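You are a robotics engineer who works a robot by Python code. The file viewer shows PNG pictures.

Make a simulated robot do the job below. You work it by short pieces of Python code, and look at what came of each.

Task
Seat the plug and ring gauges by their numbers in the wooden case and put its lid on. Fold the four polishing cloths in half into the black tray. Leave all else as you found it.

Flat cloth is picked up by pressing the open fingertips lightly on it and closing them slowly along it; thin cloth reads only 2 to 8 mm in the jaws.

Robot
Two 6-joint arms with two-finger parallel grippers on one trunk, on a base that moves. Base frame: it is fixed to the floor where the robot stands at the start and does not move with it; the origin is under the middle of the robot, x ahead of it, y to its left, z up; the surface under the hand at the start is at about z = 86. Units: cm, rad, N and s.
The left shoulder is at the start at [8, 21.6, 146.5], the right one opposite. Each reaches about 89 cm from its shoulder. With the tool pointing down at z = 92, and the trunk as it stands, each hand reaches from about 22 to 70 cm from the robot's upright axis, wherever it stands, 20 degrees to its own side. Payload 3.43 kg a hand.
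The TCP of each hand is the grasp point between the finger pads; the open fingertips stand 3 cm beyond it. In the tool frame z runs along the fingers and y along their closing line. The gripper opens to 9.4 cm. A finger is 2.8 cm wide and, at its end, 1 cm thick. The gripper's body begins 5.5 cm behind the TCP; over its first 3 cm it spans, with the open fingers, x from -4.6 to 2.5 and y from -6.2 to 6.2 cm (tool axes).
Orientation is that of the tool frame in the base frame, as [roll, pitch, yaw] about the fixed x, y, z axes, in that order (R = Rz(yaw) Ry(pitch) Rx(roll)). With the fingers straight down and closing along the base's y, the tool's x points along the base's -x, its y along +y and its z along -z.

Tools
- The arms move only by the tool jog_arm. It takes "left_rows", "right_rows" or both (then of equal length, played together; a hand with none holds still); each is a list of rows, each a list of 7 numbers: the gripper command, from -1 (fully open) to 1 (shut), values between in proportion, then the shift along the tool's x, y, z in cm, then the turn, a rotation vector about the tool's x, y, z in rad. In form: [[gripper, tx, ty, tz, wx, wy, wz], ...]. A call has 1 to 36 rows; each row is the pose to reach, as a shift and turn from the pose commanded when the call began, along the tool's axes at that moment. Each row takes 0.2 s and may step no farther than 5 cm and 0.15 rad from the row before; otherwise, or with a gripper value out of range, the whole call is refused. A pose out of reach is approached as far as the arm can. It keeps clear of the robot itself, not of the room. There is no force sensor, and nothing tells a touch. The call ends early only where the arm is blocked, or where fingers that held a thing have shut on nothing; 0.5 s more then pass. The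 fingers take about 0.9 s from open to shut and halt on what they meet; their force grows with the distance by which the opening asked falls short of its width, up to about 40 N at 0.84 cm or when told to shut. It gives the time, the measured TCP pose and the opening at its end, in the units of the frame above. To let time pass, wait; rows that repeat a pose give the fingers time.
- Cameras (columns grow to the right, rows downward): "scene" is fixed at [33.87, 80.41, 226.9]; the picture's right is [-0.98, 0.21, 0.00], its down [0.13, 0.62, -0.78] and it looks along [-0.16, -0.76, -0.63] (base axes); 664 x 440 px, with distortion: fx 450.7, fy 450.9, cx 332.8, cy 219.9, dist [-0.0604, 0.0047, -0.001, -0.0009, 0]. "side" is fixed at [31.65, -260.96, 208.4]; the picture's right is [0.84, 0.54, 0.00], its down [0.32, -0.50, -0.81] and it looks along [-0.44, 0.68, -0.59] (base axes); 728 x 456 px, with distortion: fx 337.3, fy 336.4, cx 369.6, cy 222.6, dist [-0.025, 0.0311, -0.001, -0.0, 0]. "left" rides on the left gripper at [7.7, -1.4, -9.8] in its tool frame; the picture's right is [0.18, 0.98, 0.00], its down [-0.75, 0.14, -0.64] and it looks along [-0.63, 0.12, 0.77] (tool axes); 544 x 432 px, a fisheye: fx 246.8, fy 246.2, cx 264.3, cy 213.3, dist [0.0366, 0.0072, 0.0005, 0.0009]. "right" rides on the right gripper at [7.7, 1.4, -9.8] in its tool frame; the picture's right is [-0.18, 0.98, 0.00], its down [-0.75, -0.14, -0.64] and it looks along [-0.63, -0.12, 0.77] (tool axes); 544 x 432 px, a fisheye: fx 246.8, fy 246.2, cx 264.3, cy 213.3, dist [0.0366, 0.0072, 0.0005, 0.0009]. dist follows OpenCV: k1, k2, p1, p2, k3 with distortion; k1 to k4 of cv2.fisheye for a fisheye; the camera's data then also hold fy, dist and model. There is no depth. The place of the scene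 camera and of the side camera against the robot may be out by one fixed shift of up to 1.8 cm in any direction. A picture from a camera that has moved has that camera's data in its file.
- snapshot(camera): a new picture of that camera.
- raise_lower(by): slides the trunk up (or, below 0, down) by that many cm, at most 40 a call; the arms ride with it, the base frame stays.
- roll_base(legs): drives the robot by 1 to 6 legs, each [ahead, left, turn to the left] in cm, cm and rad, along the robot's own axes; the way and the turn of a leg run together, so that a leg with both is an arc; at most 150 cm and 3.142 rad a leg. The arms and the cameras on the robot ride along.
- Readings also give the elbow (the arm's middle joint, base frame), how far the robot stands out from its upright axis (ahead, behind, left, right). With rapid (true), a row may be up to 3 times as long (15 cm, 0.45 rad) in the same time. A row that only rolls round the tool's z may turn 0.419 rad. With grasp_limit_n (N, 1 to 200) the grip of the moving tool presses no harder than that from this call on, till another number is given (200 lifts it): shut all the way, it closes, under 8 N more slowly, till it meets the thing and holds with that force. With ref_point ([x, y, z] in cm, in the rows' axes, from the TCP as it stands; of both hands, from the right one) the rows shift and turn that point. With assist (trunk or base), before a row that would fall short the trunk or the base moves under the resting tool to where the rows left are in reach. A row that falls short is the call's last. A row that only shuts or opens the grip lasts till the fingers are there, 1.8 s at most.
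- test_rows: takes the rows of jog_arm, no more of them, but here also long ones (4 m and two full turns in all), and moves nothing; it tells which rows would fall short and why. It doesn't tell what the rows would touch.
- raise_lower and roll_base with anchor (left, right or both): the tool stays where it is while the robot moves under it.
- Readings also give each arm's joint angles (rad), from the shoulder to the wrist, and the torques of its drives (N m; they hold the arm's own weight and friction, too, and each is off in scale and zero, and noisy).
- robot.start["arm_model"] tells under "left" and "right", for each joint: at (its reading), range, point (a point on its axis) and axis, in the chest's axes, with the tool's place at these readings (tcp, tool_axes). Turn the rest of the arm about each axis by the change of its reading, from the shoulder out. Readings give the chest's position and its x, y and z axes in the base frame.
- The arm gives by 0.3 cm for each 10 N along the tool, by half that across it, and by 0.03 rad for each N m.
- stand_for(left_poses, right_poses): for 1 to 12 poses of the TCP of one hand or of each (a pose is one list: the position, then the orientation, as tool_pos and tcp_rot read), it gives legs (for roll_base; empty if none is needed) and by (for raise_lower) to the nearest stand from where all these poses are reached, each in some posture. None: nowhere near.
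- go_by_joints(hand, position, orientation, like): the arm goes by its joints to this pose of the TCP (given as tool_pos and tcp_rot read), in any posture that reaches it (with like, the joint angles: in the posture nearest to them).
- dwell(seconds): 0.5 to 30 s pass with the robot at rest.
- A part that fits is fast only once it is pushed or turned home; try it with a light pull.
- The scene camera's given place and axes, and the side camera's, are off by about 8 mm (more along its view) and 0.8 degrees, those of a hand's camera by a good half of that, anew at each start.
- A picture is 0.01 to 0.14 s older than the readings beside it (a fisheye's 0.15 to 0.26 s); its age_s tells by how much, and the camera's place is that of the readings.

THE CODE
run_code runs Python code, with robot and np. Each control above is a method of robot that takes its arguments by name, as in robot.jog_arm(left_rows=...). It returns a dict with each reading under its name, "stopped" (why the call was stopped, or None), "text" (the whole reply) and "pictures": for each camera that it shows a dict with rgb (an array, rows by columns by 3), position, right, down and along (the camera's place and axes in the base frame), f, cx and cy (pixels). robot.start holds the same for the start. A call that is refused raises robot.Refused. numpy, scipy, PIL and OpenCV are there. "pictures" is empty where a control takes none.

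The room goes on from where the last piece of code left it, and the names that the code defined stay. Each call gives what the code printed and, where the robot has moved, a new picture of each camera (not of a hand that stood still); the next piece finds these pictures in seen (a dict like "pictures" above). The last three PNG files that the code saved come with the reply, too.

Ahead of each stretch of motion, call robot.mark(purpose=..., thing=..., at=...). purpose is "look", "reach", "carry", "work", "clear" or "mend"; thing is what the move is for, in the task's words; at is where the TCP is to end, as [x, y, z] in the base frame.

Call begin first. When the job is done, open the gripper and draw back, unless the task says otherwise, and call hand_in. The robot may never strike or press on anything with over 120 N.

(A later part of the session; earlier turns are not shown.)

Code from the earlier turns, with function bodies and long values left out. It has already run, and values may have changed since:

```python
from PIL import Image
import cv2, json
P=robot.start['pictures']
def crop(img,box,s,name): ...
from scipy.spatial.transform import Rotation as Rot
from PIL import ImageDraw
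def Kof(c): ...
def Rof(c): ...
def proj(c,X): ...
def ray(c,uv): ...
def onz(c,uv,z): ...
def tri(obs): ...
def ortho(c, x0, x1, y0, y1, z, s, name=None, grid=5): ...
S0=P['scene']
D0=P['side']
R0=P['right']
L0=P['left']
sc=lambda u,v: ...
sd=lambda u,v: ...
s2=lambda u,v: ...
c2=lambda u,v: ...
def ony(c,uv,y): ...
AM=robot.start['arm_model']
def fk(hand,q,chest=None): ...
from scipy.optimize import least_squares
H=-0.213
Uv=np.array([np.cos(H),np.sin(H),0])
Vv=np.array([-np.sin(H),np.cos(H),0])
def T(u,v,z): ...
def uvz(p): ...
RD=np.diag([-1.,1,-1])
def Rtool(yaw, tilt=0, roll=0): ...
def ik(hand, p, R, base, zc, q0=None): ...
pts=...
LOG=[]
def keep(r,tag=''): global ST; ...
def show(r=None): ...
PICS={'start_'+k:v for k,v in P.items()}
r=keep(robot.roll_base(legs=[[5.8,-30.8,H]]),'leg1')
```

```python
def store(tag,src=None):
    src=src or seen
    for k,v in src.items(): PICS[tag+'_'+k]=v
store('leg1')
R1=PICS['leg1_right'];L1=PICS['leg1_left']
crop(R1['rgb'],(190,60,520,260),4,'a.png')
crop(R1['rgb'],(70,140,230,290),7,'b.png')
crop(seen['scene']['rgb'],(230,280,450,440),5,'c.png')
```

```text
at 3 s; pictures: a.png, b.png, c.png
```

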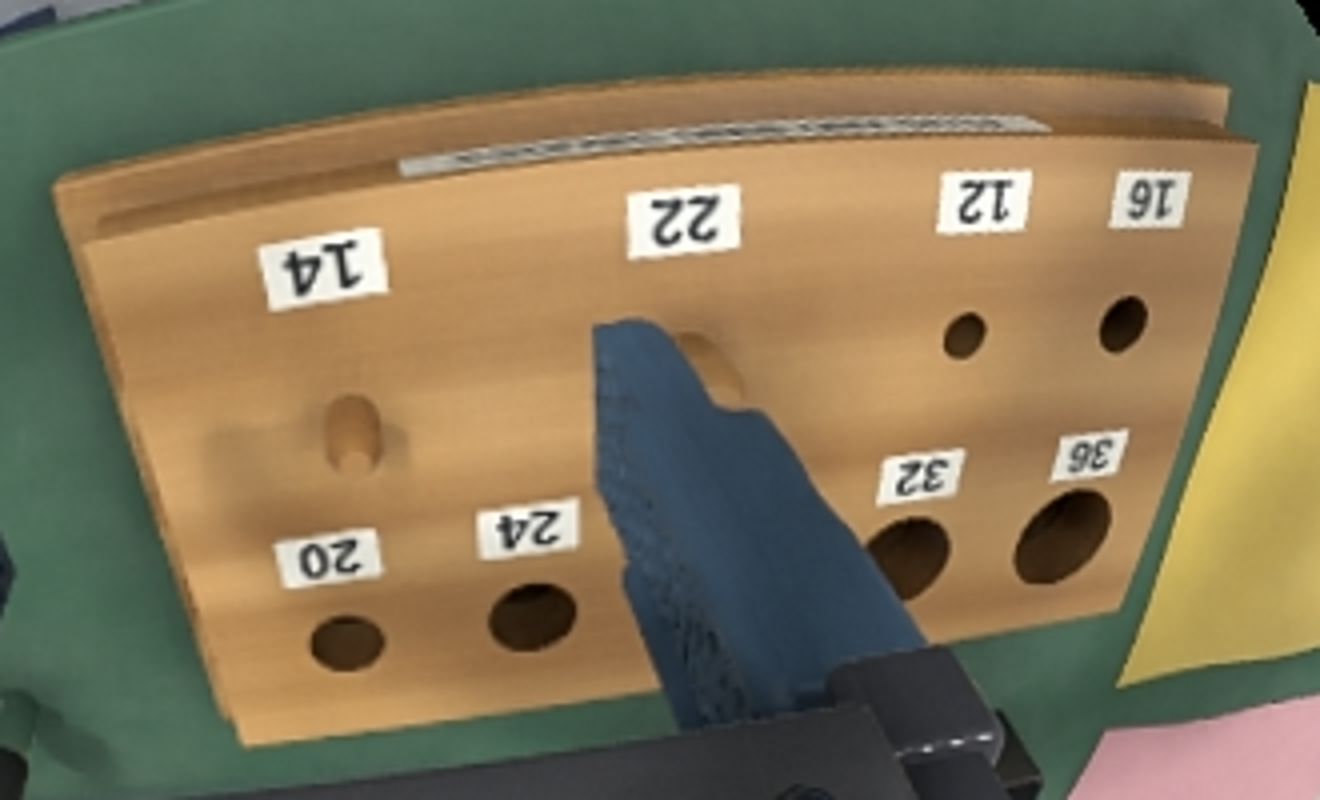

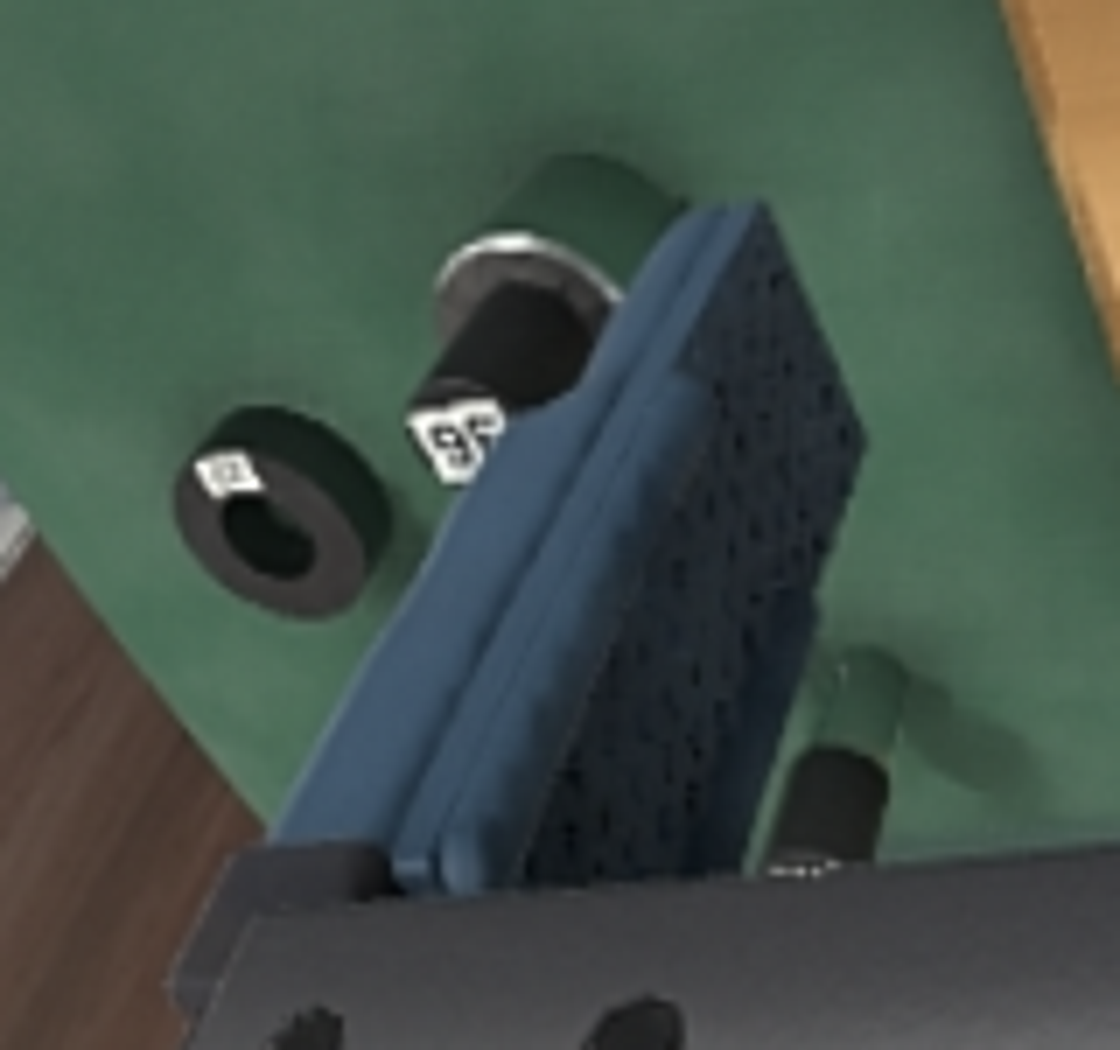

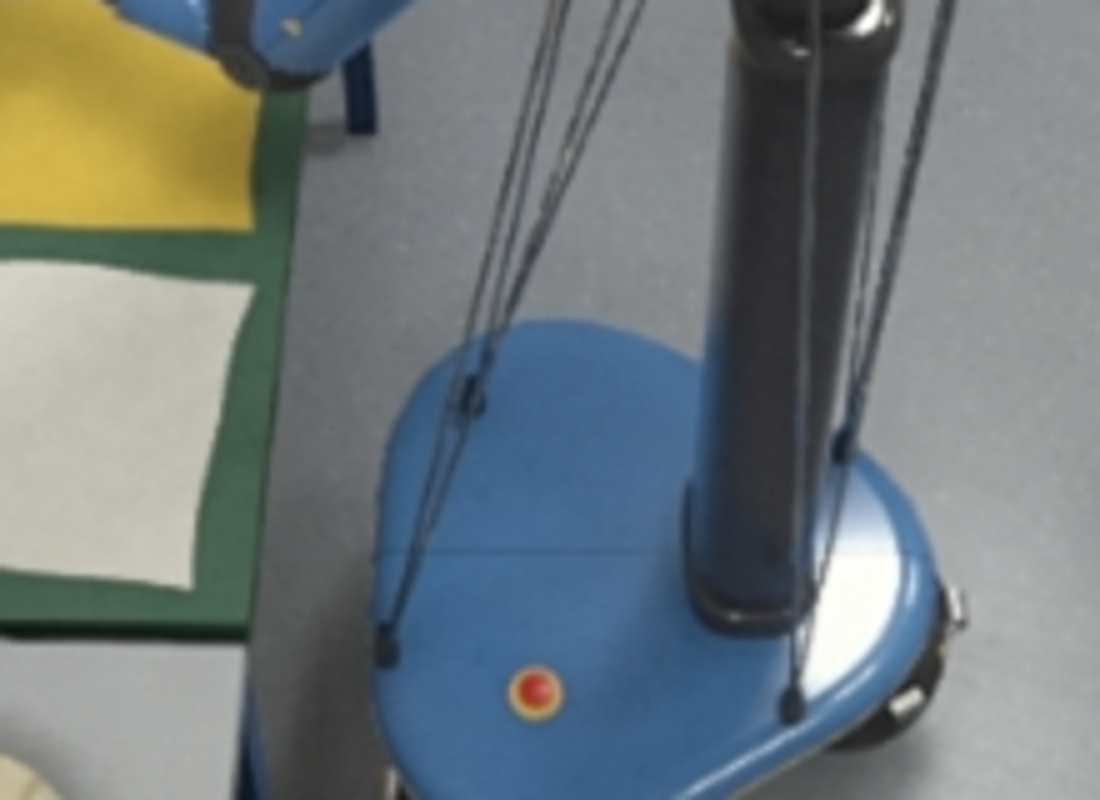

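```python
a0=lambda u,v:(u/4-.375,60+v/4-.375)
a1=lambda u,v:(190+u/4-.375,60+v/4-.375)
for n,p,q in [('h16',a0(422,399),a1(1123,324)),('h12',a0(274,411),a1(965,335)),('h32',a0(346,606),a1(906,559)),('h24',a0(130,600),a1(533,617)),('h20',a0(54,598),a1(347,643)),('top NL',a0(498,196),a1(1257,144)),('base NL',a0(570,124),a1(1229,90)),('top FR',a0(45,661),a1(243,746)),('yellow NR',a0(757,96),a1(1309,81)),('lab16',a0(384,273),a1(1150,199)),('lab22',a0(64,324),a1(684,221))]:
    X,e=tri([(R0,p),(R1,q)]); print(n,uvz(X).round(2),e)
def orthoT(c,u0,u1,v0,v1,z,s,name=None,grid=5):
    W=int((v1-v0)*s); Hh=int((u1-u0)*s)
    vs=v1-(np.arange(W)+.5)/s; us=u1-(np.arange(Hh)+.5)/s
    V,U=np.meshgrid(vs,us)
    X=U.ravel()[:,None]*Uv+V.ravel()[:,None]*Vv+np.array([0,0,z])
    uv=proj(c,X).astype(np.float32)
    im=cv2.remap(c['rgb'],uv[:,0].reshape(Hh,W),uv[:,1].reshape(Hh,W),cv2.INTER_CUBIC)
    if name:
        I=Image.fromarray(im); D=ImageDraw.Draw(I,'RGBA')
        if grid:
            for x in np.arange(np.ceil(u0/grid)*grid,u1,grid):
                D.line([(0,(u1-x)*s),(W,(u1-x)*s)],fill=(255,255,255,60)); D.text((2,(u1-x)*s),'%g'%x,fill=(255,60,60,255))
            for y in np.arange(np.ceil(v0/grid)*grid,v1,grid):
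                D.line([((v1-y)*s,0),((v1-y)*s,Hh)],fill=(255,255,255,60)); D.text(((v1-y)*s+2,2),'%g'%y,fill=(255,60,60,255))
        I.save(name)
    return im
orthoT(R1,36,60,-86,-48,89.5,30,'a.png')
orthoT(R0,36,60,-86,-48,89.5,30,'b.png')
orthoT(PICS['leg1_scene'],30,102,-115,15,86.3,9,'c.png')
cs=PICS['leg1_scene']; f=lambda u,v:(230+u/5-.4,280+v/5-.4)
for p in [(470,405),(386,655),(793,712),(842,448)]: print((uvz(onz(cs,f(*p),22))-[8.69,-29.96,0]).round(1))
```

```text
h16 [ 45.79 -57.37  89.24] [0.0, 0.0]
h12 [ 45.8  -62.77  89.24] [0.03, 0.03]
h32 [ 52.86 -63.28  89.29] [0.03, 0.03]
h24 [ 53.02 -74.61  89.14] [0.01, 0.01]
h20 [ 53.08 -79.85  89.06] [0.0, 0.0]
top NL [ 40.67 -53.6   89.22] [0.01, 0.01]
base NL [ 39.7  -52.61  86.95] [0.06, 0.06]
top FR [ 56.57 -83.64  89.15] [0.02, 0.02]
yellow NR [ 39.48 -48.07  86.15] [0.03, 0.03]
lab16 [ 42.23 -57.36  89.25] [0.01, 0.01]
lab22 [ 42.24 -70.58  89.16] [0.01, 0.01]
[ 12.7 -20.2  22. ]
[20.2  7.6 22. ]
[-18.3  13.3  22. ]
[-25.8 -15.1  22. ]
at 3 s; pictures: a.png, b.png, c.png
```

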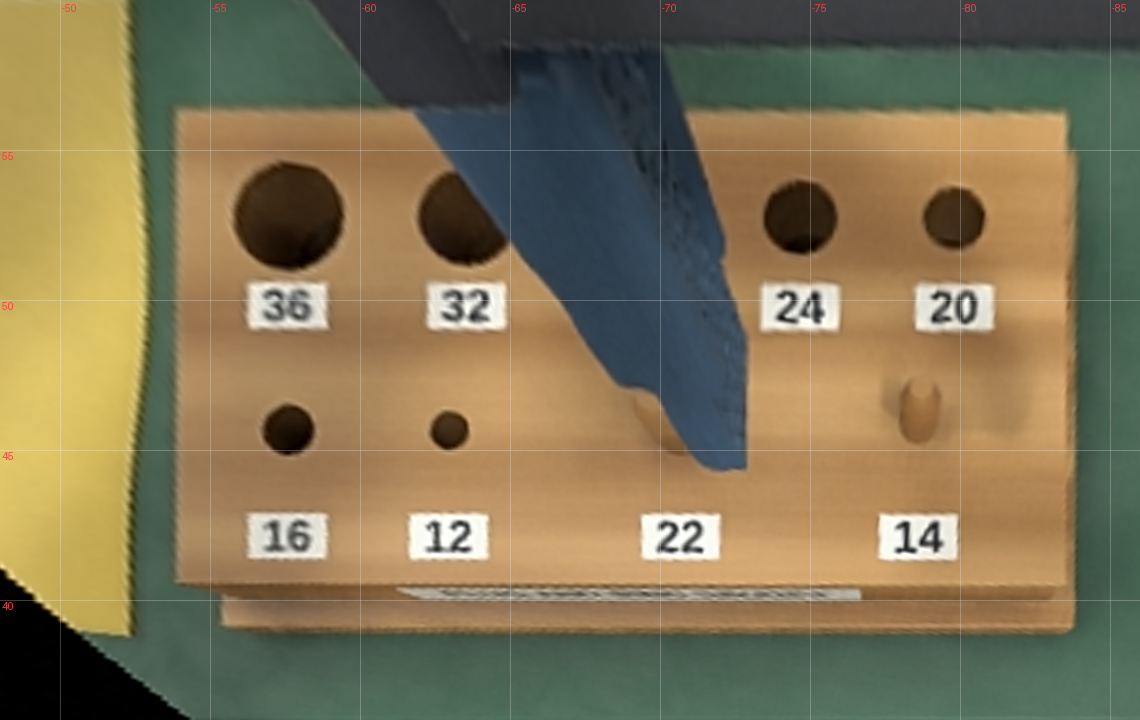

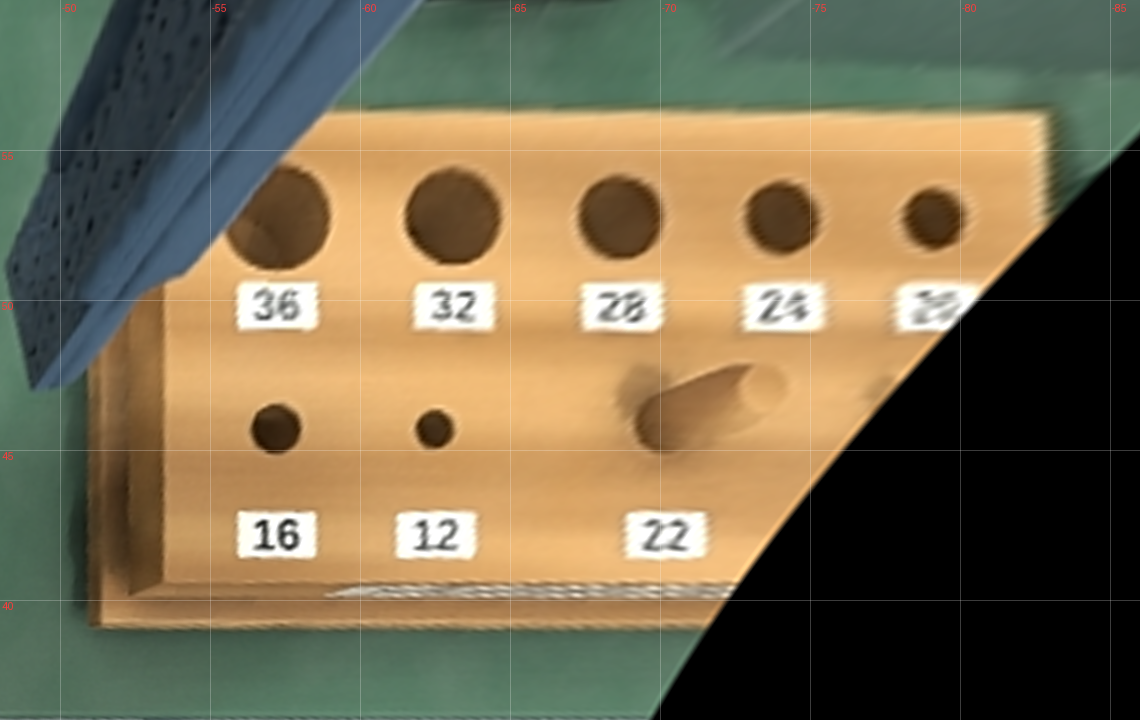

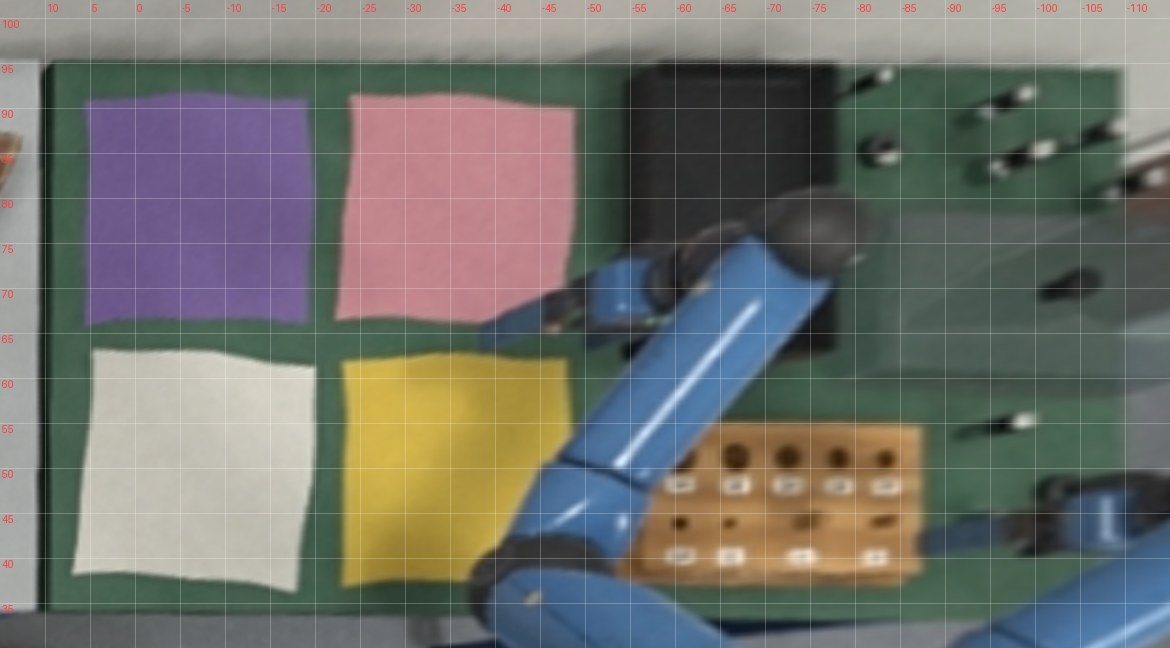

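```python
robot.mark(purpose='reach',thing='plug and ring gauges',at=list(T(53.3,-113,100)))
r=keep(robot.roll_base(legs=[[10.9,-34.0,0.0]]),'leg2'); show(); print(r['stands out'])
```

```text
t 5.7 base uv [ 19.07 -64.52] h -0.225 zc 146.49
  left [ 72.53 -66.   103.66] [ 3.140e+00 -2.000e-03  2.916e+00] w 9.4
  right [  52.44 -114.13   99.96] [ 3.140e+00 -2.000e-03  2.916e+00] w 9.4
[58.0, 36.0, 32.0, 55.0]
at 6 s; pictures: scene, right, left, side
```

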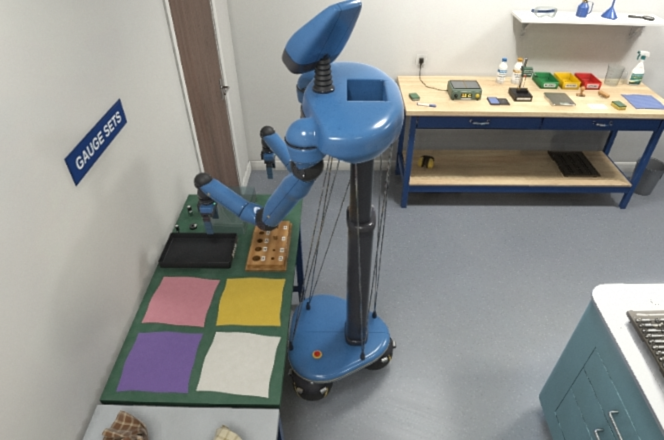

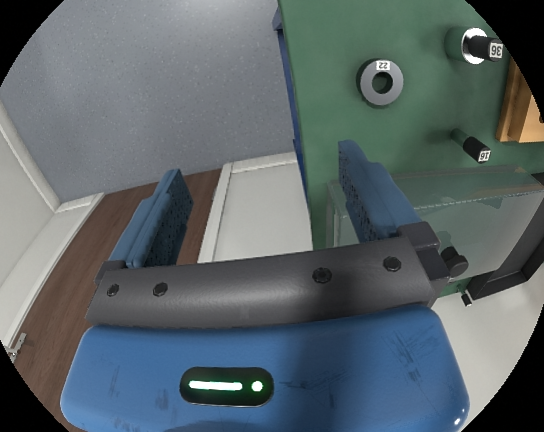

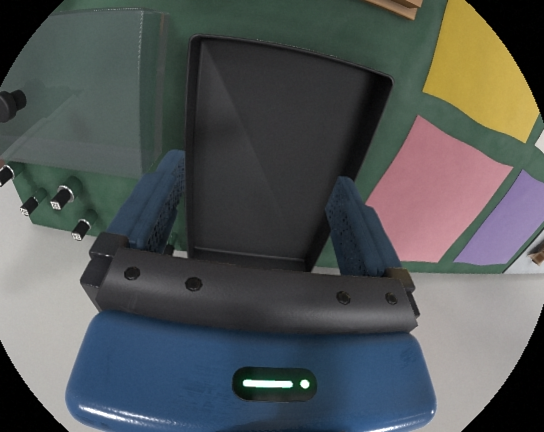

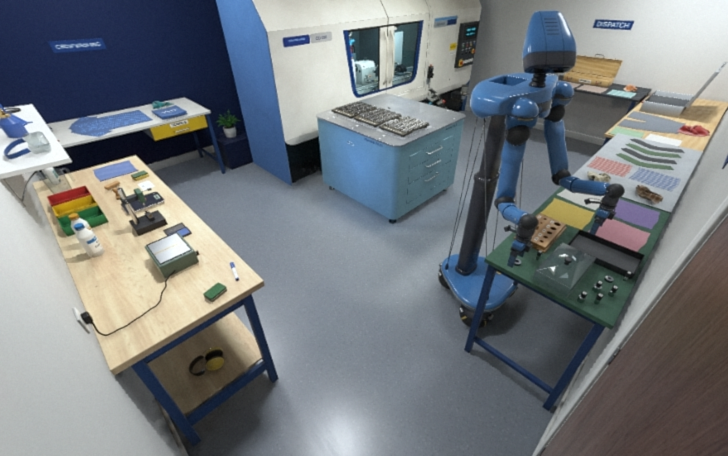

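```python
store('leg2')
R2=PICS['leg2_right'];L2=PICS['leg2_left']
crop(R2['rgb'],(340,10,520,180),7,'a.png')
crop(L2['rgb'],(0,0,200,260),5,'b.png')
crop(R2['rgb'],(310,150,544,320),5,'c.png')
```

```text
at 6 s; pictures: a.png, b.png, c.png
```

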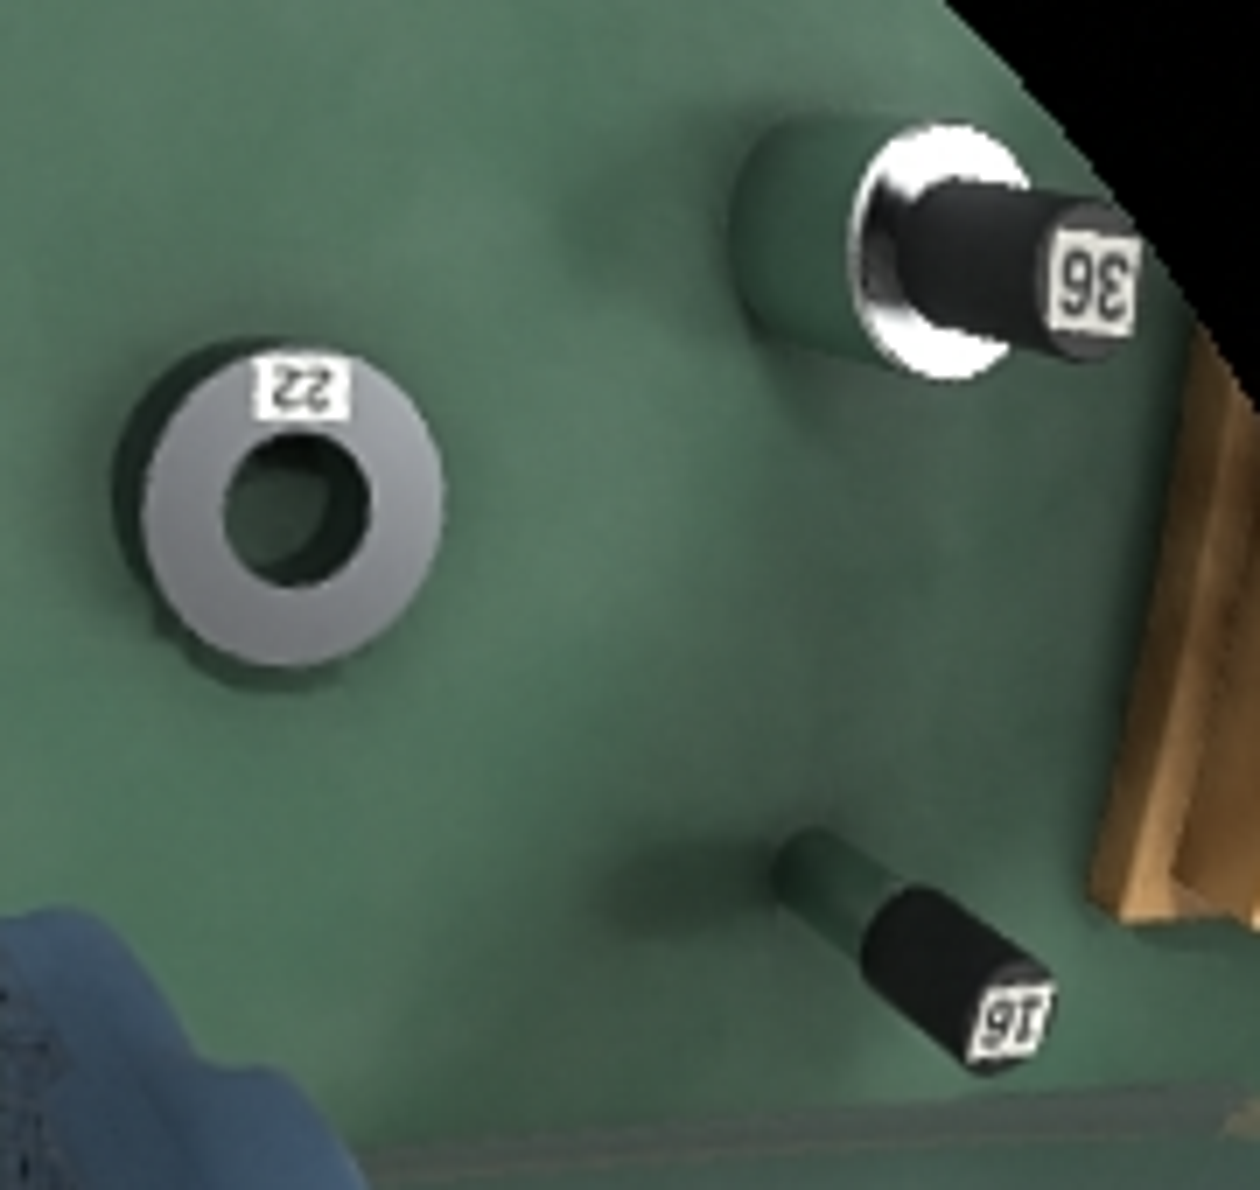

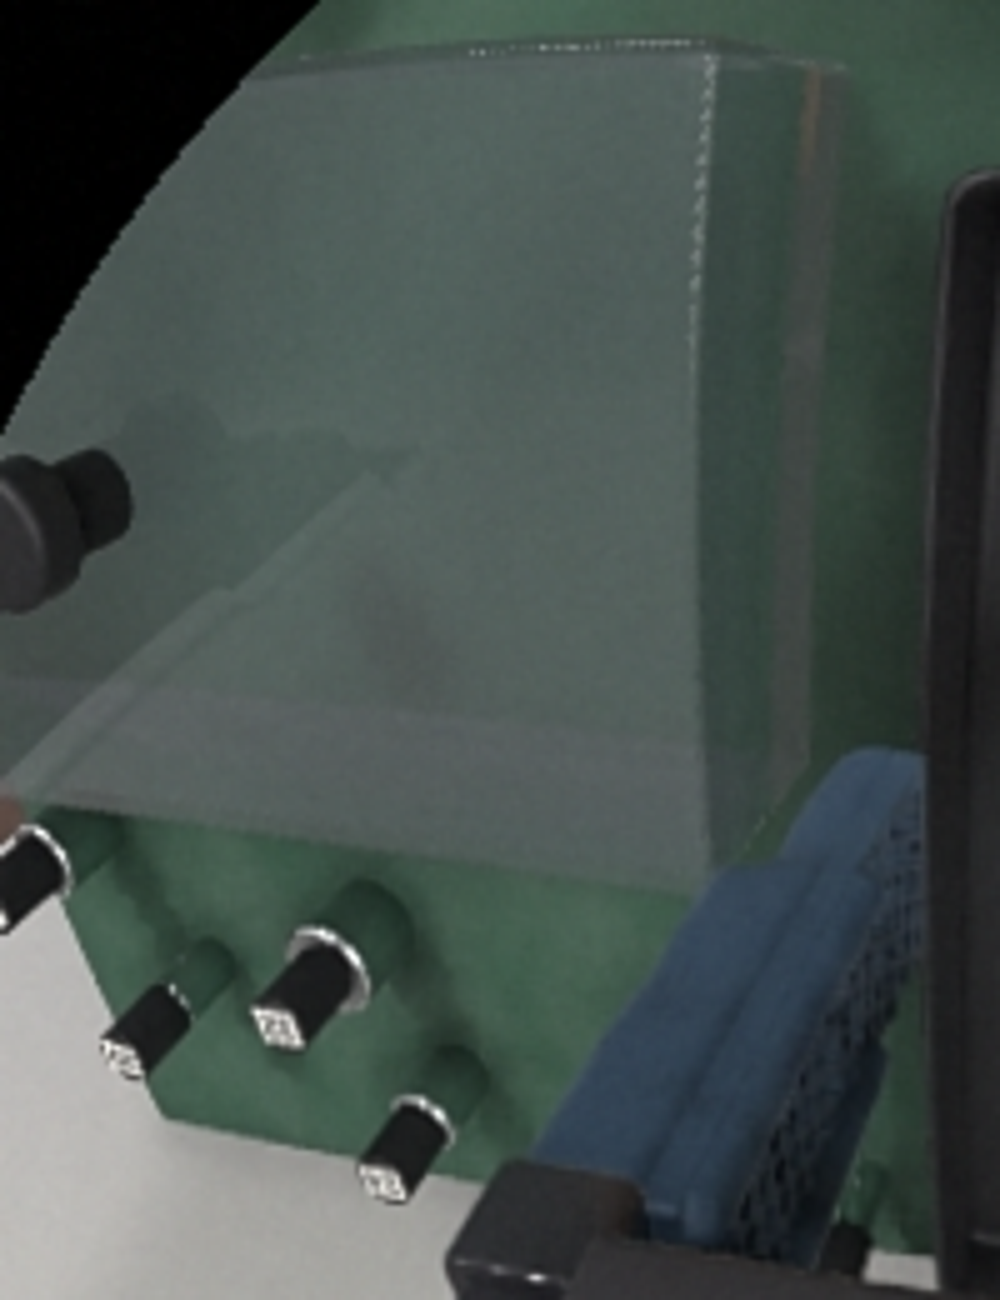

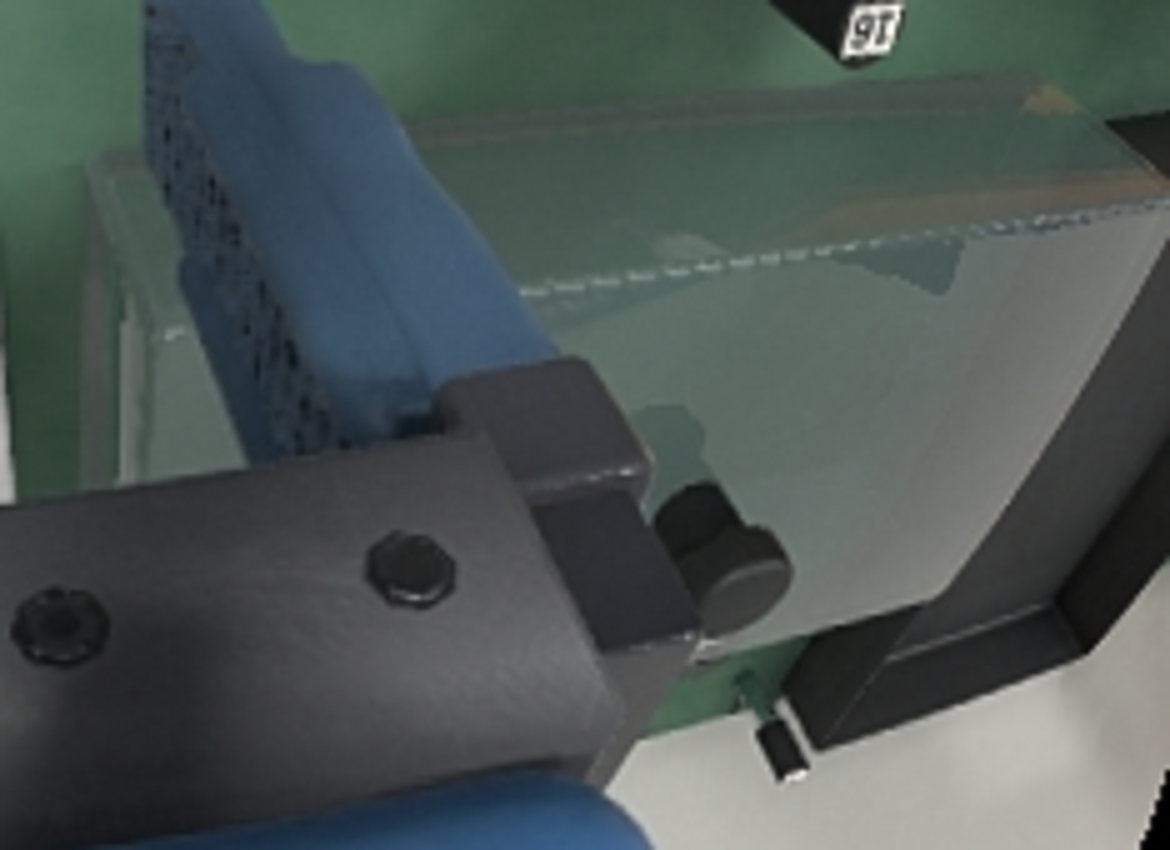

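```python
def cf(x0,y0,s): return lambda u,v:(x0+(u+.5)/s-.5,y0+(v+.5)/s-.5)
b1=cf(70,140,7); a2=cf(340,10,7); l2=cf(0,0,5); c2=cf(310,150,5)
def TR(n,obs):
    X,e=tri(obs); print(n,uvz(X).round(2),e); return uvz(X)
TR('ring22 top',[(R1,b1(268,537)),(R2,a2(296,510))])
TR('ring22 label',[(R1,b1(229,473)),(R2,a2(301,390))])
TR('36 label corner',[(R1,b1(407,413)),(R2,a2(1053,231))])
TR('36 label corner2',[(R1,b1(498,399)),(R2,a2(1141,238))])
TR('36 label corner3',[(R1,b1(446,485)),(R2,a2(1047,330))])
TR('knob top',[(R2,c2(742,594)),(R0,a0(27,917))])
TR('knob base',[(R2,c2(697,525)),(L2,l2(97,500))])
TR('lid top NL',[(L2,l2(714,55)),(R0,a0(163,822))])
TR('lid bot NL',[(L2,l2(846,68)),(R0,a0(227,705)),(R2,c2(1040,72))])
for z in (92.5,93,93.5,94):
    print(z,[uvz(onz(L2,l2(*p),z))[:2].round(1).tolist() for p in [(279,1028),(382,1183),(121,1059),(714,55),(712,893)]],[uvz(onz(R2,p,z))[:2].round(1).tolist() for p in [a2(1093,283),a2(1010,1020),c2(795,775),c2(163,335)]])
print([uvz(onz(R2,p,86.1))[:2].round(1).tolist() for p in [a2(812,866),a2(805,235),c2(747,683),c2(85,158),c2(1040,72)]])
print([uvz(onz(L2,l2(*p),86.1))[:2].round(1).tolist() for p in [(372,920),(457,1078),(210,962),(872,1180),(846,68)]])
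```

```text
ring22 top [  49.96 -102.58   87.03] [0.01, 0.01]
ring22 label [  48.32 -102.48   87.04] [0.01, 0.01]
36 label corner [ 45.48 -93.91  91.31] [0.03, 0.03]
36 label corner2 [ 45.48 -92.28  91.32] [0.05, 0.05]
36 label corner3 [ 46.73 -93.91  91.39] [0.02, 0.02]
knob top [ 69.96 -93.19  95.04] [0.27, 0.27]
knob base [ 70.79 -92.87  92.6 ] [0.14, 0.14]
lid top NL [ 63.12 -77.87  91.77] [0.28, 0.28]
lid bot NL [ 62.48 -77.57  85.75] [0.69, 0.54, 0.34]
92.5 [[85.7, -92.5], [91.4, -91.0], [88.2, -100.7], [63.4, -77.3], [79.6, -77.9]] [[46.0, -94.4], [55.9, -93.3], [91.1, -79.2], [60.7, -108.3]]
93 [[85.2, -91.9], [90.7, -90.5], [87.6, -99.9], [63.4, -77.1], [79.3, -77.7]] [[46.0, -94.9], [55.5, -93.8], [89.7, -80.1], [60.3, -108.5]]
93.5 [[84.7, -91.3], [90.1, -89.9], [87.0, -99.1], [63.4, -76.8], [78.9, -77.4]] [[45.9, -95.4], [55.2, -94.4], [88.4, -81.1], [59.8, -108.6]]
94 [[84.2, -90.7], [89.5, -89.3], [86.5, -98.3], [63.5, -76.6], [78.6, -77.2]] [[45.9, -96.0], [54.9, -95.0], [87.0, -82.1], [59.3, -108.7]]
[[56.5, -92.0], [46.2, -93.7], [94.5, -76.7], [60.8, -108.6], [62.1, -77.7]]
[[86.6, -93.9], [93.0, -92.4], [89.3, -102.5], [94.7, -77.1], [63.2, -77.4]]
at 6 s; pictures: none, as the robot has not moved
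```

```python
from scipy.spatial.transform import Slerp
def meas(h,r=None):
    r=r or ST
    return np.array(r[h+'_tool_pos'],float),Rot.from_euler('xyz',r[h+'_tcp_rot']).as_matrix()
CMD={}
def sync(h,keepw=True):
    p,R=meas(h); CMD[h]=[p,R,CMD[h][2] if (h in CMD and keepw) else ST[h+'_width']]
sync('left');sync('right')
def gcmd(w): return float(np.clip(1-2*w/9.4,-1,1))
def dense(start,wps):
    # wps: dicts p,R,w,r(corner radius),v(speed cm/row on the way to it)
    Ps=[start[0]];Rs=[start[1]];Ws=[start[2]];rad=[0];vs=[None]
    for w in wps:
        Ps.append(np.array(w.get('p',Ps[-1]),float));Rs.append(w.get('R',Rs[-1]));Ws.append(w.get('w',Ws[-1]));rad.append(w.get('r',0));vs.append(w.get('v',4.0))
    n=len(Ps)-1; Ls=[max(np.linalg.norm(Ps[i+1]-Ps[i]),1e-6) for i in range(n)]
    sl=Slerp(np.arange(n+1),Rot.from_matrix(np.array(Rs)))
    S=np.linspace(0,n,n*200+1); Pa=np.array(Ps)
    lin=lambda s:np.array([np.interp(s,np.arange(n+1),Pa[:,k]) for k in range(3)]).T
    X=lin(S)
    for i in range(1,n):
        if rad[i]>0:
            fa=1.0 if rad[i-1]==0 else .5; fb=1.0 if rad[i+1]==0 else .5
            a=min(rad[i]/Ls[i-1],fa); b=min(rad[i]/Ls[i],fb)
            m=(S>=i-a)&(S<=i+b); s=S[m]
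            t=np.where(s<i,.5*(s-(i-a))/a,.5+.5*(s-i)/b)[:,None]
            A=lin(np.array([i-a]))[0];B=lin(np.array([i+b]))[0]
            X[m]=(1-t)**2*A+2*t*(1-t)*Pa[i]+t**2*B
    RR=sl(S); W=np.interp(S,np.arange(n+1),Ws)
    V=np.array([vs[min(int(s)+1,n)] for s in S])
    return X,RR,W,V,[i*200 for i in range(1,n) if rad[i]==0]
def timing(X,RR,W,V,stops,acc=1.3,wmax=.11):
    ds=np.linalg.norm(np.diff(X,axis=0),axis=1); da=(RR[1:]*RR[:-1].inv()).magnitude()
    ds=np.maximum(np.maximum(ds,da*4.0/wmax),np.maximum(np.abs(np.diff(W))*1.5,1e-7))
    v=V.astype(float).copy(); v[0]=.3;v[-1]=.3
    for i in stops: v[i]=min(v[i],.8)
    for i in range(1,len(v)): v[i]=min(v[i],np.sqrt(v[i-1]**2+2*acc*ds[i-1]))
    for i in range(len(v)-2,-1,-1): v[i]=min(v[i],np.sqrt(v[i+1]**2+2*acc*ds[i]))
    return np.r_[0,np.cumsum(ds/(.5*(v[1:]+v[:-1])))]
def plan(start,wps,N=None):
    X,RR,W,V,st=dense(start,wps); t=timing(X,RR,W,V,st)
    N=max(N or 0,int(np.ceil(t[-1]-.05)),1); out=[]
    for k in range(1,N+1):
        i=min(np.searchsorted(t,t[-1]*k/N-1e-9),len(t)-1); out.append([X[i],RR[i].as_matrix(),W[i]])
    return out
def torows(h,seq):
    p0,R0_,_=CMD[h]
    return [[gcmd(w)]+[float(x) for x in R0_.T@(p-p0)]+[float(x) for x in Rot.from_matrix(R0_.T@R).as_rotvec()] for p,R,w in seq]
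def play(left=None,right=None,tag='',test=False,**kw):
    seqs={h:s for h,s in (('left',left),('right',right)) if s}
    N=max(len(s) for s in seqs.values())
    for h in seqs: seqs[h]=seqs[h]+[seqs[h][-1]]*(N-len(seqs[h]))
    if test:
        for k in range(0,N,36): pass
        return robot.test_rows(**{h+'_rows':torows(h,s[::-1][::(N+35)//36][::-1]) for h,s in seqs.items()})
    nch=(N+35)//36; step=int(np.ceil(N/nch))
    for k in range(0,N,step):
        r=keep(robot.jog_arm(**{h+'_rows':torows(h,s[k:k+step]) for h,s in seqs.items()},**kw),tag)
        for h,s in seqs.items(): CMD[h]=list(s[k:k+step][-1])
        if r.get('stopped'):
            for h in seqs: sync(h)
            break
    for h in seqs:
        p,R=meas(h); print(tag,h,'at',uvz(p).round(2),'meas-cmd',(uvz(p)-uvz(CMD[h][0])).round(2),'rot',Rot.from_matrix(R@CMD[h][1].T).as_rotvec().round(3),'w',ST[h+'_width'],'rows',N,'t',ST['time_s'],'zc',ST['chest position'][2])
    return r
def go(left=None,right=None,**kw):
    N=max(len(plan(CMD[h],w)) for h,w in (('left',left),('right',right)) if w)
    return play(left=plan(CMD['left'],left,N) if left else None,right=plan(CMD['right'],right,N) if right else None,**kw)
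# nominal hand-eye
HE={}
for h,c in (('left',L2),('right',R2)):
    p,R=meas(h); HE[h]=(R.T@(c['position']-p),Rof(c)@R); print(h,HE[h][0].round(2))
def vcam(h,p,R):
    c=dict(R2); M=HE[h][1]@R.T; c.update(position=p+R@HE[h][0],right=M[0],down=M[1],along=M[2]); return c
BASE=(ST['chest position'][0],ST['chest position'][1],-0.226)
holes={36:(52.85,-57.4),32:(52.85,-63.3),28:(52.9,-69.1),24:(52.9,-74.55),20:(52.9,-79.8),16:(45.8,-57.4),12:(45.8,-62.8),22:(45.9,-70.6),14:(45.9,-78.6)}
for (p,yaw,tilt) in [((52,-37,95),-.5,.25),((54,-38,95),-.7,.3),((55,-38,95),-.9,.35)]:
    Rr=Rtool(H+yaw,tilt); q,e,el=ik('left',T(*p),Rr,BASE,141.5); c=vcam('left',T(*p),Rr)
    print(p,yaw,round(e,1),q.round(2),el.round(0),uvz(c['position']).round(1),{k:proj(c,T(*v,89.2))[0].round(0).tolist() for k,v in holes.items()})
RP=Rtool(H,.35)
def tcpG(u,v,z,R=None,d=2.0):
    R=RP if R is None else R
    return T(u,v,z)-d*R[:,2]
for n,p in {'12':(94.3,-77.3,90.4),'24':(92.8,-92.2,90.4),'36':(46.2,-93.3,90.4),'36up':(46.2,-93.3,98),'h16up':(45.8,-57.4,98),'h36up':(52.8,-57.4,98),'h20up':(52.9,-79.8,98),'p14':(45.9,-78.6,97),'mid':(44,-84,98)}.items():
    q,e,el=ik('right',tcpG(*p),RP,BASE,141.5); print(n,round(e,1),q.round(2),el.round(0))
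```

```text
left [ 7.59 -1.4  -9.82]
right [ 7.69  1.35 -9.74]
(52, -37, 95) -0.5 0.0 [ 0.43 -0.35  0.    2.31  0.2  -1.8  -0.85] [ 19. -47. 106.] [ 42.7 -33.5 102.6] {36: [88.0, 199.0], 32: [63.0, 208.0], 28: [44.0, 215.0], 24: [31.0, 220.0], 20: [20.0, 224.0], 16: [39.0, 154.0], 12: [20.0, 169.0], 22: [2.0, 186.0], 14: [-11.0, 198.0]}
(54, -38, 95) -0.7 0.0 [ 0.42 -0.3   0.    2.26  0.28 -1.82 -1.02] [ 21. -46. 106.] [ 45.3 -32.5 102.1] {36: [107.0, 201.0], 32: [87.0, 214.0], 28: [73.0, 223.0], 24: [62.0, 230.0], 20: [54.0, 236.0], 16: [53.0, 164.0], 12: [41.0, 182.0], 22: [29.0, 201.0], 14: [21.0, 214.0]}
(55, -38, 95) -0.9 0.0 [ 0.45 -0.25  0.    2.21  0.36 -1.86 -1.22] [ 23. -46. 105.] [ 47.4 -30.6 101.6] {36: [128.0, 208.0], 32: [114.0, 222.0], 28: [104.0, 232.0], 24: [97.0, 240.0], 20: [91.0, 245.0], 16: [73.0, 180.0], 12: [67.0, 198.0], 22: [62.0, 216.0], 14: [58.0, 229.0]}
12 0.0 [-0.17  0.84  0.    0.58 -0.06 -1.07  0.17] [ 56. -82. 120.]
24 0.0 [ 0.09  0.72  0.    0.8   0.04 -1.17 -0.11] [ 54. -89. 117.]
36 0.0 [ 0.53 -0.64  0.    2.37  0.18 -1.43 -0.54] [ 11. -77. 110.]
36up 0.7 [ 0.53 -0.58  0.    2.57  0.18 -1.68 -0.5 ] [ 13. -78. 109.]
h16up 0.0 [-1.22 -0.04  0.    2.18 -0.36 -1.99  1.04] [ 28. -84. 105.]
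h36up 0.0 [-1.03  0.04  0.    2.08 -0.32 -1.92  0.88] [ 30. -82. 105.]
h20up 0.0 [-0.37 -0.38  0.    2.47 -0.12 -1.76  0.31] [ 18. -90. 107.]
p14 0.0 [-0.63 -0.59  0.    2.56 -0.2  -1.67  0.57] [ 13. -96. 109.]
mid 2.4 [-0.29 -0.72  0.    2.57 -0.1  -1.52  0.26] [  7. -92. 112.]
at 6 s; pictures: none, as the robot has not moved
```

```python
Lw=[dict(p=T(54,-37,97),R=Rtool(H-.7,.3),w=4.5)]
Rw=[dict(p=tcpG(47,-98,98.0),R=Rtool(H,.26),w=5.8,r=5),dict(p=tcpG(46.2,-93.4,94.8),R=RP,w=4.6)]
print(go(left=Lw,right=Rw,test=True)['text'])
```

```text
right hand would fall short: row 6, 7, 8, 9, 10, 11, 12 (row 6: the arm would meet the robot's body; short by 0.5 cm and 0.0 rad; no clear posture reaches the last pose from here; it does with the base -10.0 cm ahead and 0.0 to the left; it does with the tool turned by [-0.244, 0.052, -0.087] rad about the base axes; with assist the robot looks for a place from which the rows are in reach)
at 6 s; pictures: scene, side
```

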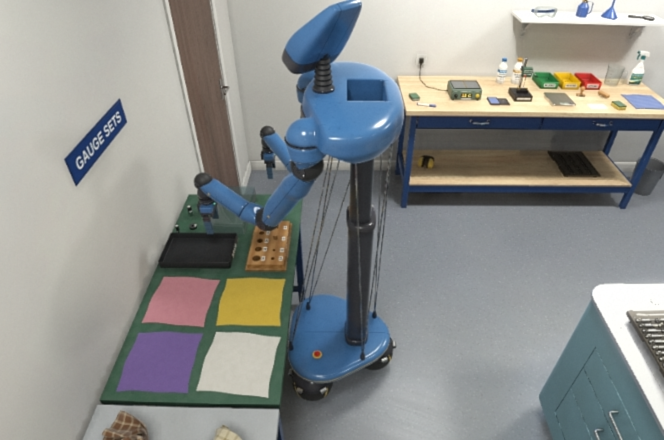

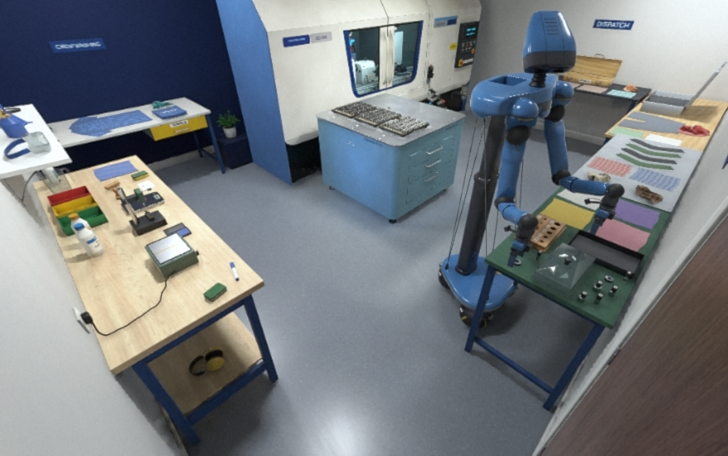

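```python
def tst(h,poses,short=True):
    r=robot.test_rows(**{h+'_rows':torows(h,[[p,R,4.0] for p,R in poses])})
    return r['text'][:170] if short else r['text']
for tilt in (0,.1,.2,.35):
    Rr=Rtool(H,tilt); print('tilt',tilt)
    for n,p in {'36':(46.2,-93.3,90.4),'16':(56.3,-92.2,90.4),'h36':(52.8,-57.4,91),'h16':(45.8,-57.4,91),'h12':(45.8,-62.8,91),'h20':(52.9,-79.8,91),'p22':(45.9,-70.6,91),'p14':(45.9,-78.6,91)}.items():
        print('  ',n,tst('right',[(tcpG(60,-90,96,Rr),Rr),(tcpG(p[0],p[1],96.5,Rr),Rr),(tcpG(*p,Rr),Rr)])[:110])
```

```text
tilt 0
   36 every row is in reach
   16 every row is in reach
   h36 right hand would fall short: row 2, 3 (row 2: the arm would meet the other arm; short by 8.6 cm and 0.0 rad; n
   h16 right hand would fall short: row 2, 3 (row 2: the arm would meet the other arm; short by 6.3 cm and 0.0 rad; n
   h12 every row is in reach
   h20 every row is in reach
   p22 every row is in reach
   p14 every row is in reach
tilt 0.1
   36 right hand would fall short: row 2, 3 (row 2: the arm would meet the robot's body; short by 0.9 cm and 0.0 rad
   16 every row is in reach
   h36 right hand would fall short: row 2, 3 (row 2: the arm would meet the other arm; short by 7.9 cm and 0.0 rad; n
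   h16 right hand would fall short: row 2, 3 (row 2: the arm would meet the other arm; short by 5.5 cm and 0.0 rad; n
   h12 every row is in reach
   h20 every row is in reach
   p22 every row is in reach
   p14 every row is in reach
tilt 0.2
   36 right hand would fall short: row 2, 3 (row 2: the arm would meet the robot's body; short by 2.7 cm and 0.0 rad
   16 every row is in reach
   h36 right hand would fall short: row 2, 3 (row 2: the arm would meet the other arm; short by 7.0 cm and 0.0 rad; n
   h16 right hand would fall short: row 2, 3 (row 2: the arm would meet the other arm; short by 4.4 cm and 0.0 rad; n
   h12 every row is in reach
   h20 every row is in reach
   p22 every row is in reach
   p14 every row is in reach
tilt 0.35
   36 right hand would fall short: row 2, 3 (row 2: the arm would meet the robot's body; short by 5.3 cm and 0.0 rad
   16 every row is in reach
   h36 right hand would fall short: row 2, 3 (row 2: the arm would meet the other arm; short by 5.5 cm and 0.0 rad; n
   h16 right hand would fall short: row 2, 3 (row 2: the arm would meet the robot's body; short by 5.3 cm and 0.0 rad
   h12 right hand would fall short: row 2, 3 (row 2: the arm would meet the robot's body; short by 1.9 cm and 0.0 rad
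   h20 every row is in reach
   p22 every row is in reach
   p14 every row is in reach
at 6 s; pictures: scene, side
```

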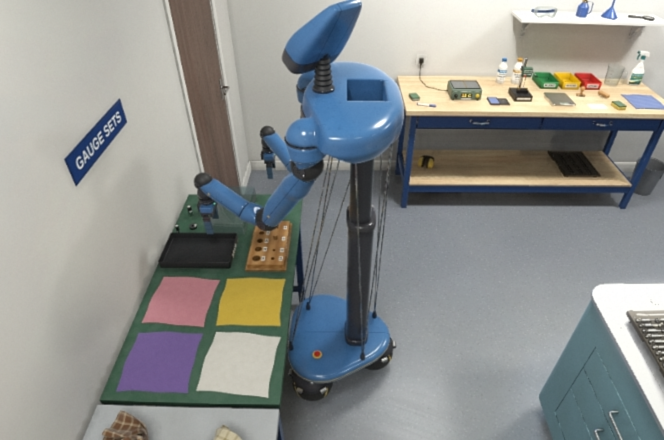

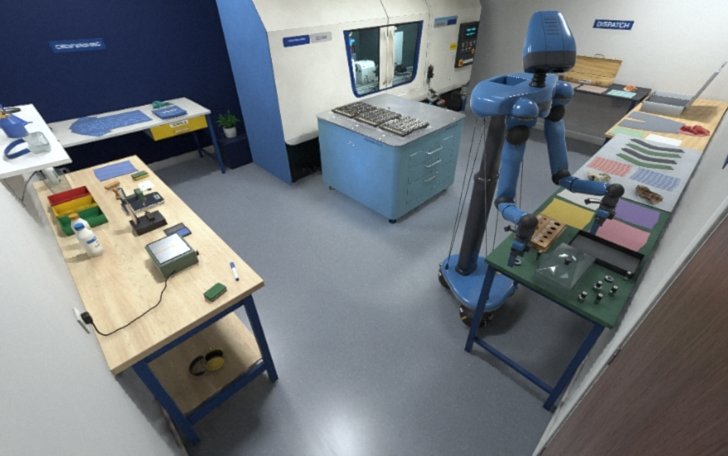

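```python
RV=Rtool(H,0)
Rw=[dict(p=tcpG(46.6,-96,97.3,RV),R=RV,w=5.2,r=8),dict(p=tcpG(46.15,-93.3,94.3,RV),R=RV,w=4.6)]
t=go(left=Lw,right=Rw,test=True)['text']; print(t)
if 'every row' in t:
    robot.mark(purpose='reach',thing='plug gauge 36',at=list(tcpG(46.15,-93.3,90.4,RV)))
    r=go(left=Lw,right=Rw,tag='pre36')
```

```text
every row is in reach
pre36 left at [ 53.87 -36.86  96.99] meas-cmd [-0.13  0.14 -0.01] rot [-0.002 -0.004  0.004] w 4.61 rows 12 t 8.6 zc 146.49
pre36 right at [ 46.09 -93.12  96.38] meas-cmd [-0.06  0.18  0.08] rot [0.002 0.004 0.001] w 4.7 rows 12 t 8.6 zc 146.49
at 9 s; pictures: scene, right, left, side
```

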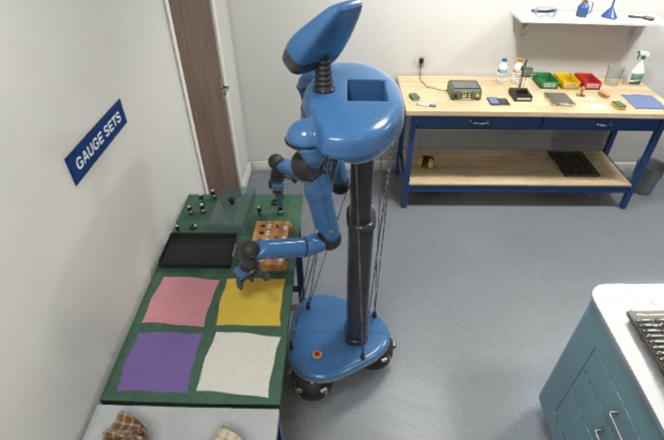

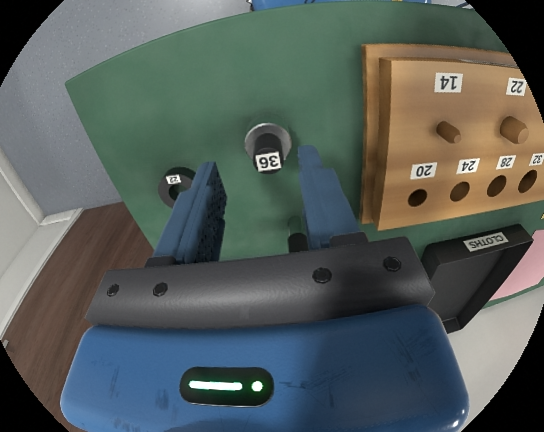

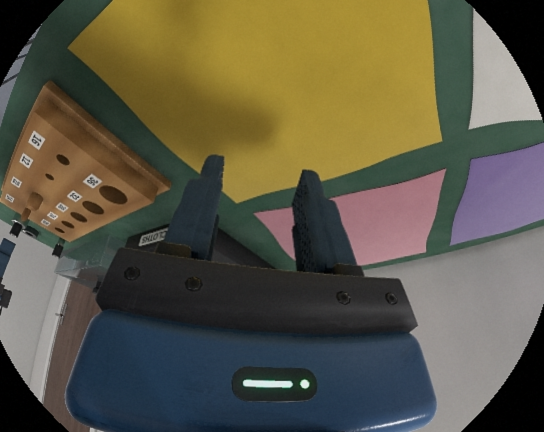

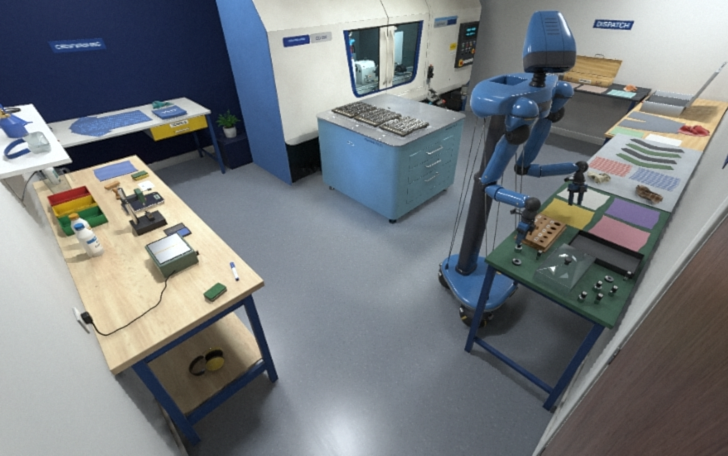

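```python
POSE={}
def store(tag,src=None):
    src=src or seen
    for k,v in src.items(): PICS[tag+'_'+k]=v
    POSE[tag]={h:(*meas(h),ST[h+'_width']) for h in ('left','right')}
store('pre36')
R3=PICS['pre36_right'];L3=PICS['pre36_left']
def toolcam(h,c=None):
    c=dict(c or R2); M=HE[h][1]; c.update(position=HE[h][0].copy(),right=M[0],down=M[1],along=M[2]); return c
# averaged nominal hand-eye
for h,lst in (('right',[(R0,robot.start),(R1,LOG[0][1]),(R2,LOG[1][1]),(R3,ST)]),('left',[(L0,robot.start),(L1,LOG[0][1]),(L2,LOG[1][1]),(L3,ST)])):
    ts=[];rs=[]
    for c,r in lst:
        p,R=meas(h,r); ts.append(R.T@(c['position']-p)); rs.append(Rof(c)@R)
    print(h,np.round(ts,2)); HE[h]=(np.mean(ts,0),Rot.from_matrix(np.array(rs)).mean().as_matrix())
def over(c,box,s,name,curves=(),pts=(),img=None):
    im=Image.fromarray(c['rgb'] if img is None else img).crop(box); im=im.resize((int(im.width*s),int(im.height*s)),Image.BICUBIC); D=ImageDraw.Draw(im)
    f=lambda uv:[((u-box[0]+.5)*s-.5,(v-box[1]+.5)*s-.5) for u,v in uv]
    for X in curves: D.line(f(proj(c,X)),fill=(255,0,0),width=1)
    for X in pts:
        for u,v in f(proj(c,X)): D.ellipse([u-2,v-2,u+2,v+2],outline=(0,255,255))
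    if name: im.save(name)
    return im
def fingercurves(w):
    out=[]
    for sg in (1,-1):
        y=sg*w/2
        out.append(np.array([[1.4,y,0],[1.4,y,3],[-1.4,y,3],[-1.4,y,0]])); out.append(np.array([[1.4,y,3],[1.4,y+sg,3],[-1.4,y+sg,3],[-1.4,y,3]]))
    return out
over(toolcam('right',R3),(180,110,350,250),7,'a.png',fingercurves(4.7))
over(toolcam('right',R2),(130,120,410,260),4.5,'b.png',fingercurves(9.4))
```

```text
right [[ 7.69  1.36 -9.76]
 [ 7.66  1.35 -9.76]
 [ 7.69  1.35 -9.74]
 [ 7.68  1.37 -9.75]]
left [[ 7.57 -1.43 -9.82]
 [ 7.58 -1.39 -9.82]
 [ 7.59 -1.4  -9.82]
 [ 7.61 -1.35 -9.82]]
at 9 s; pictures: a.png, b.png
```

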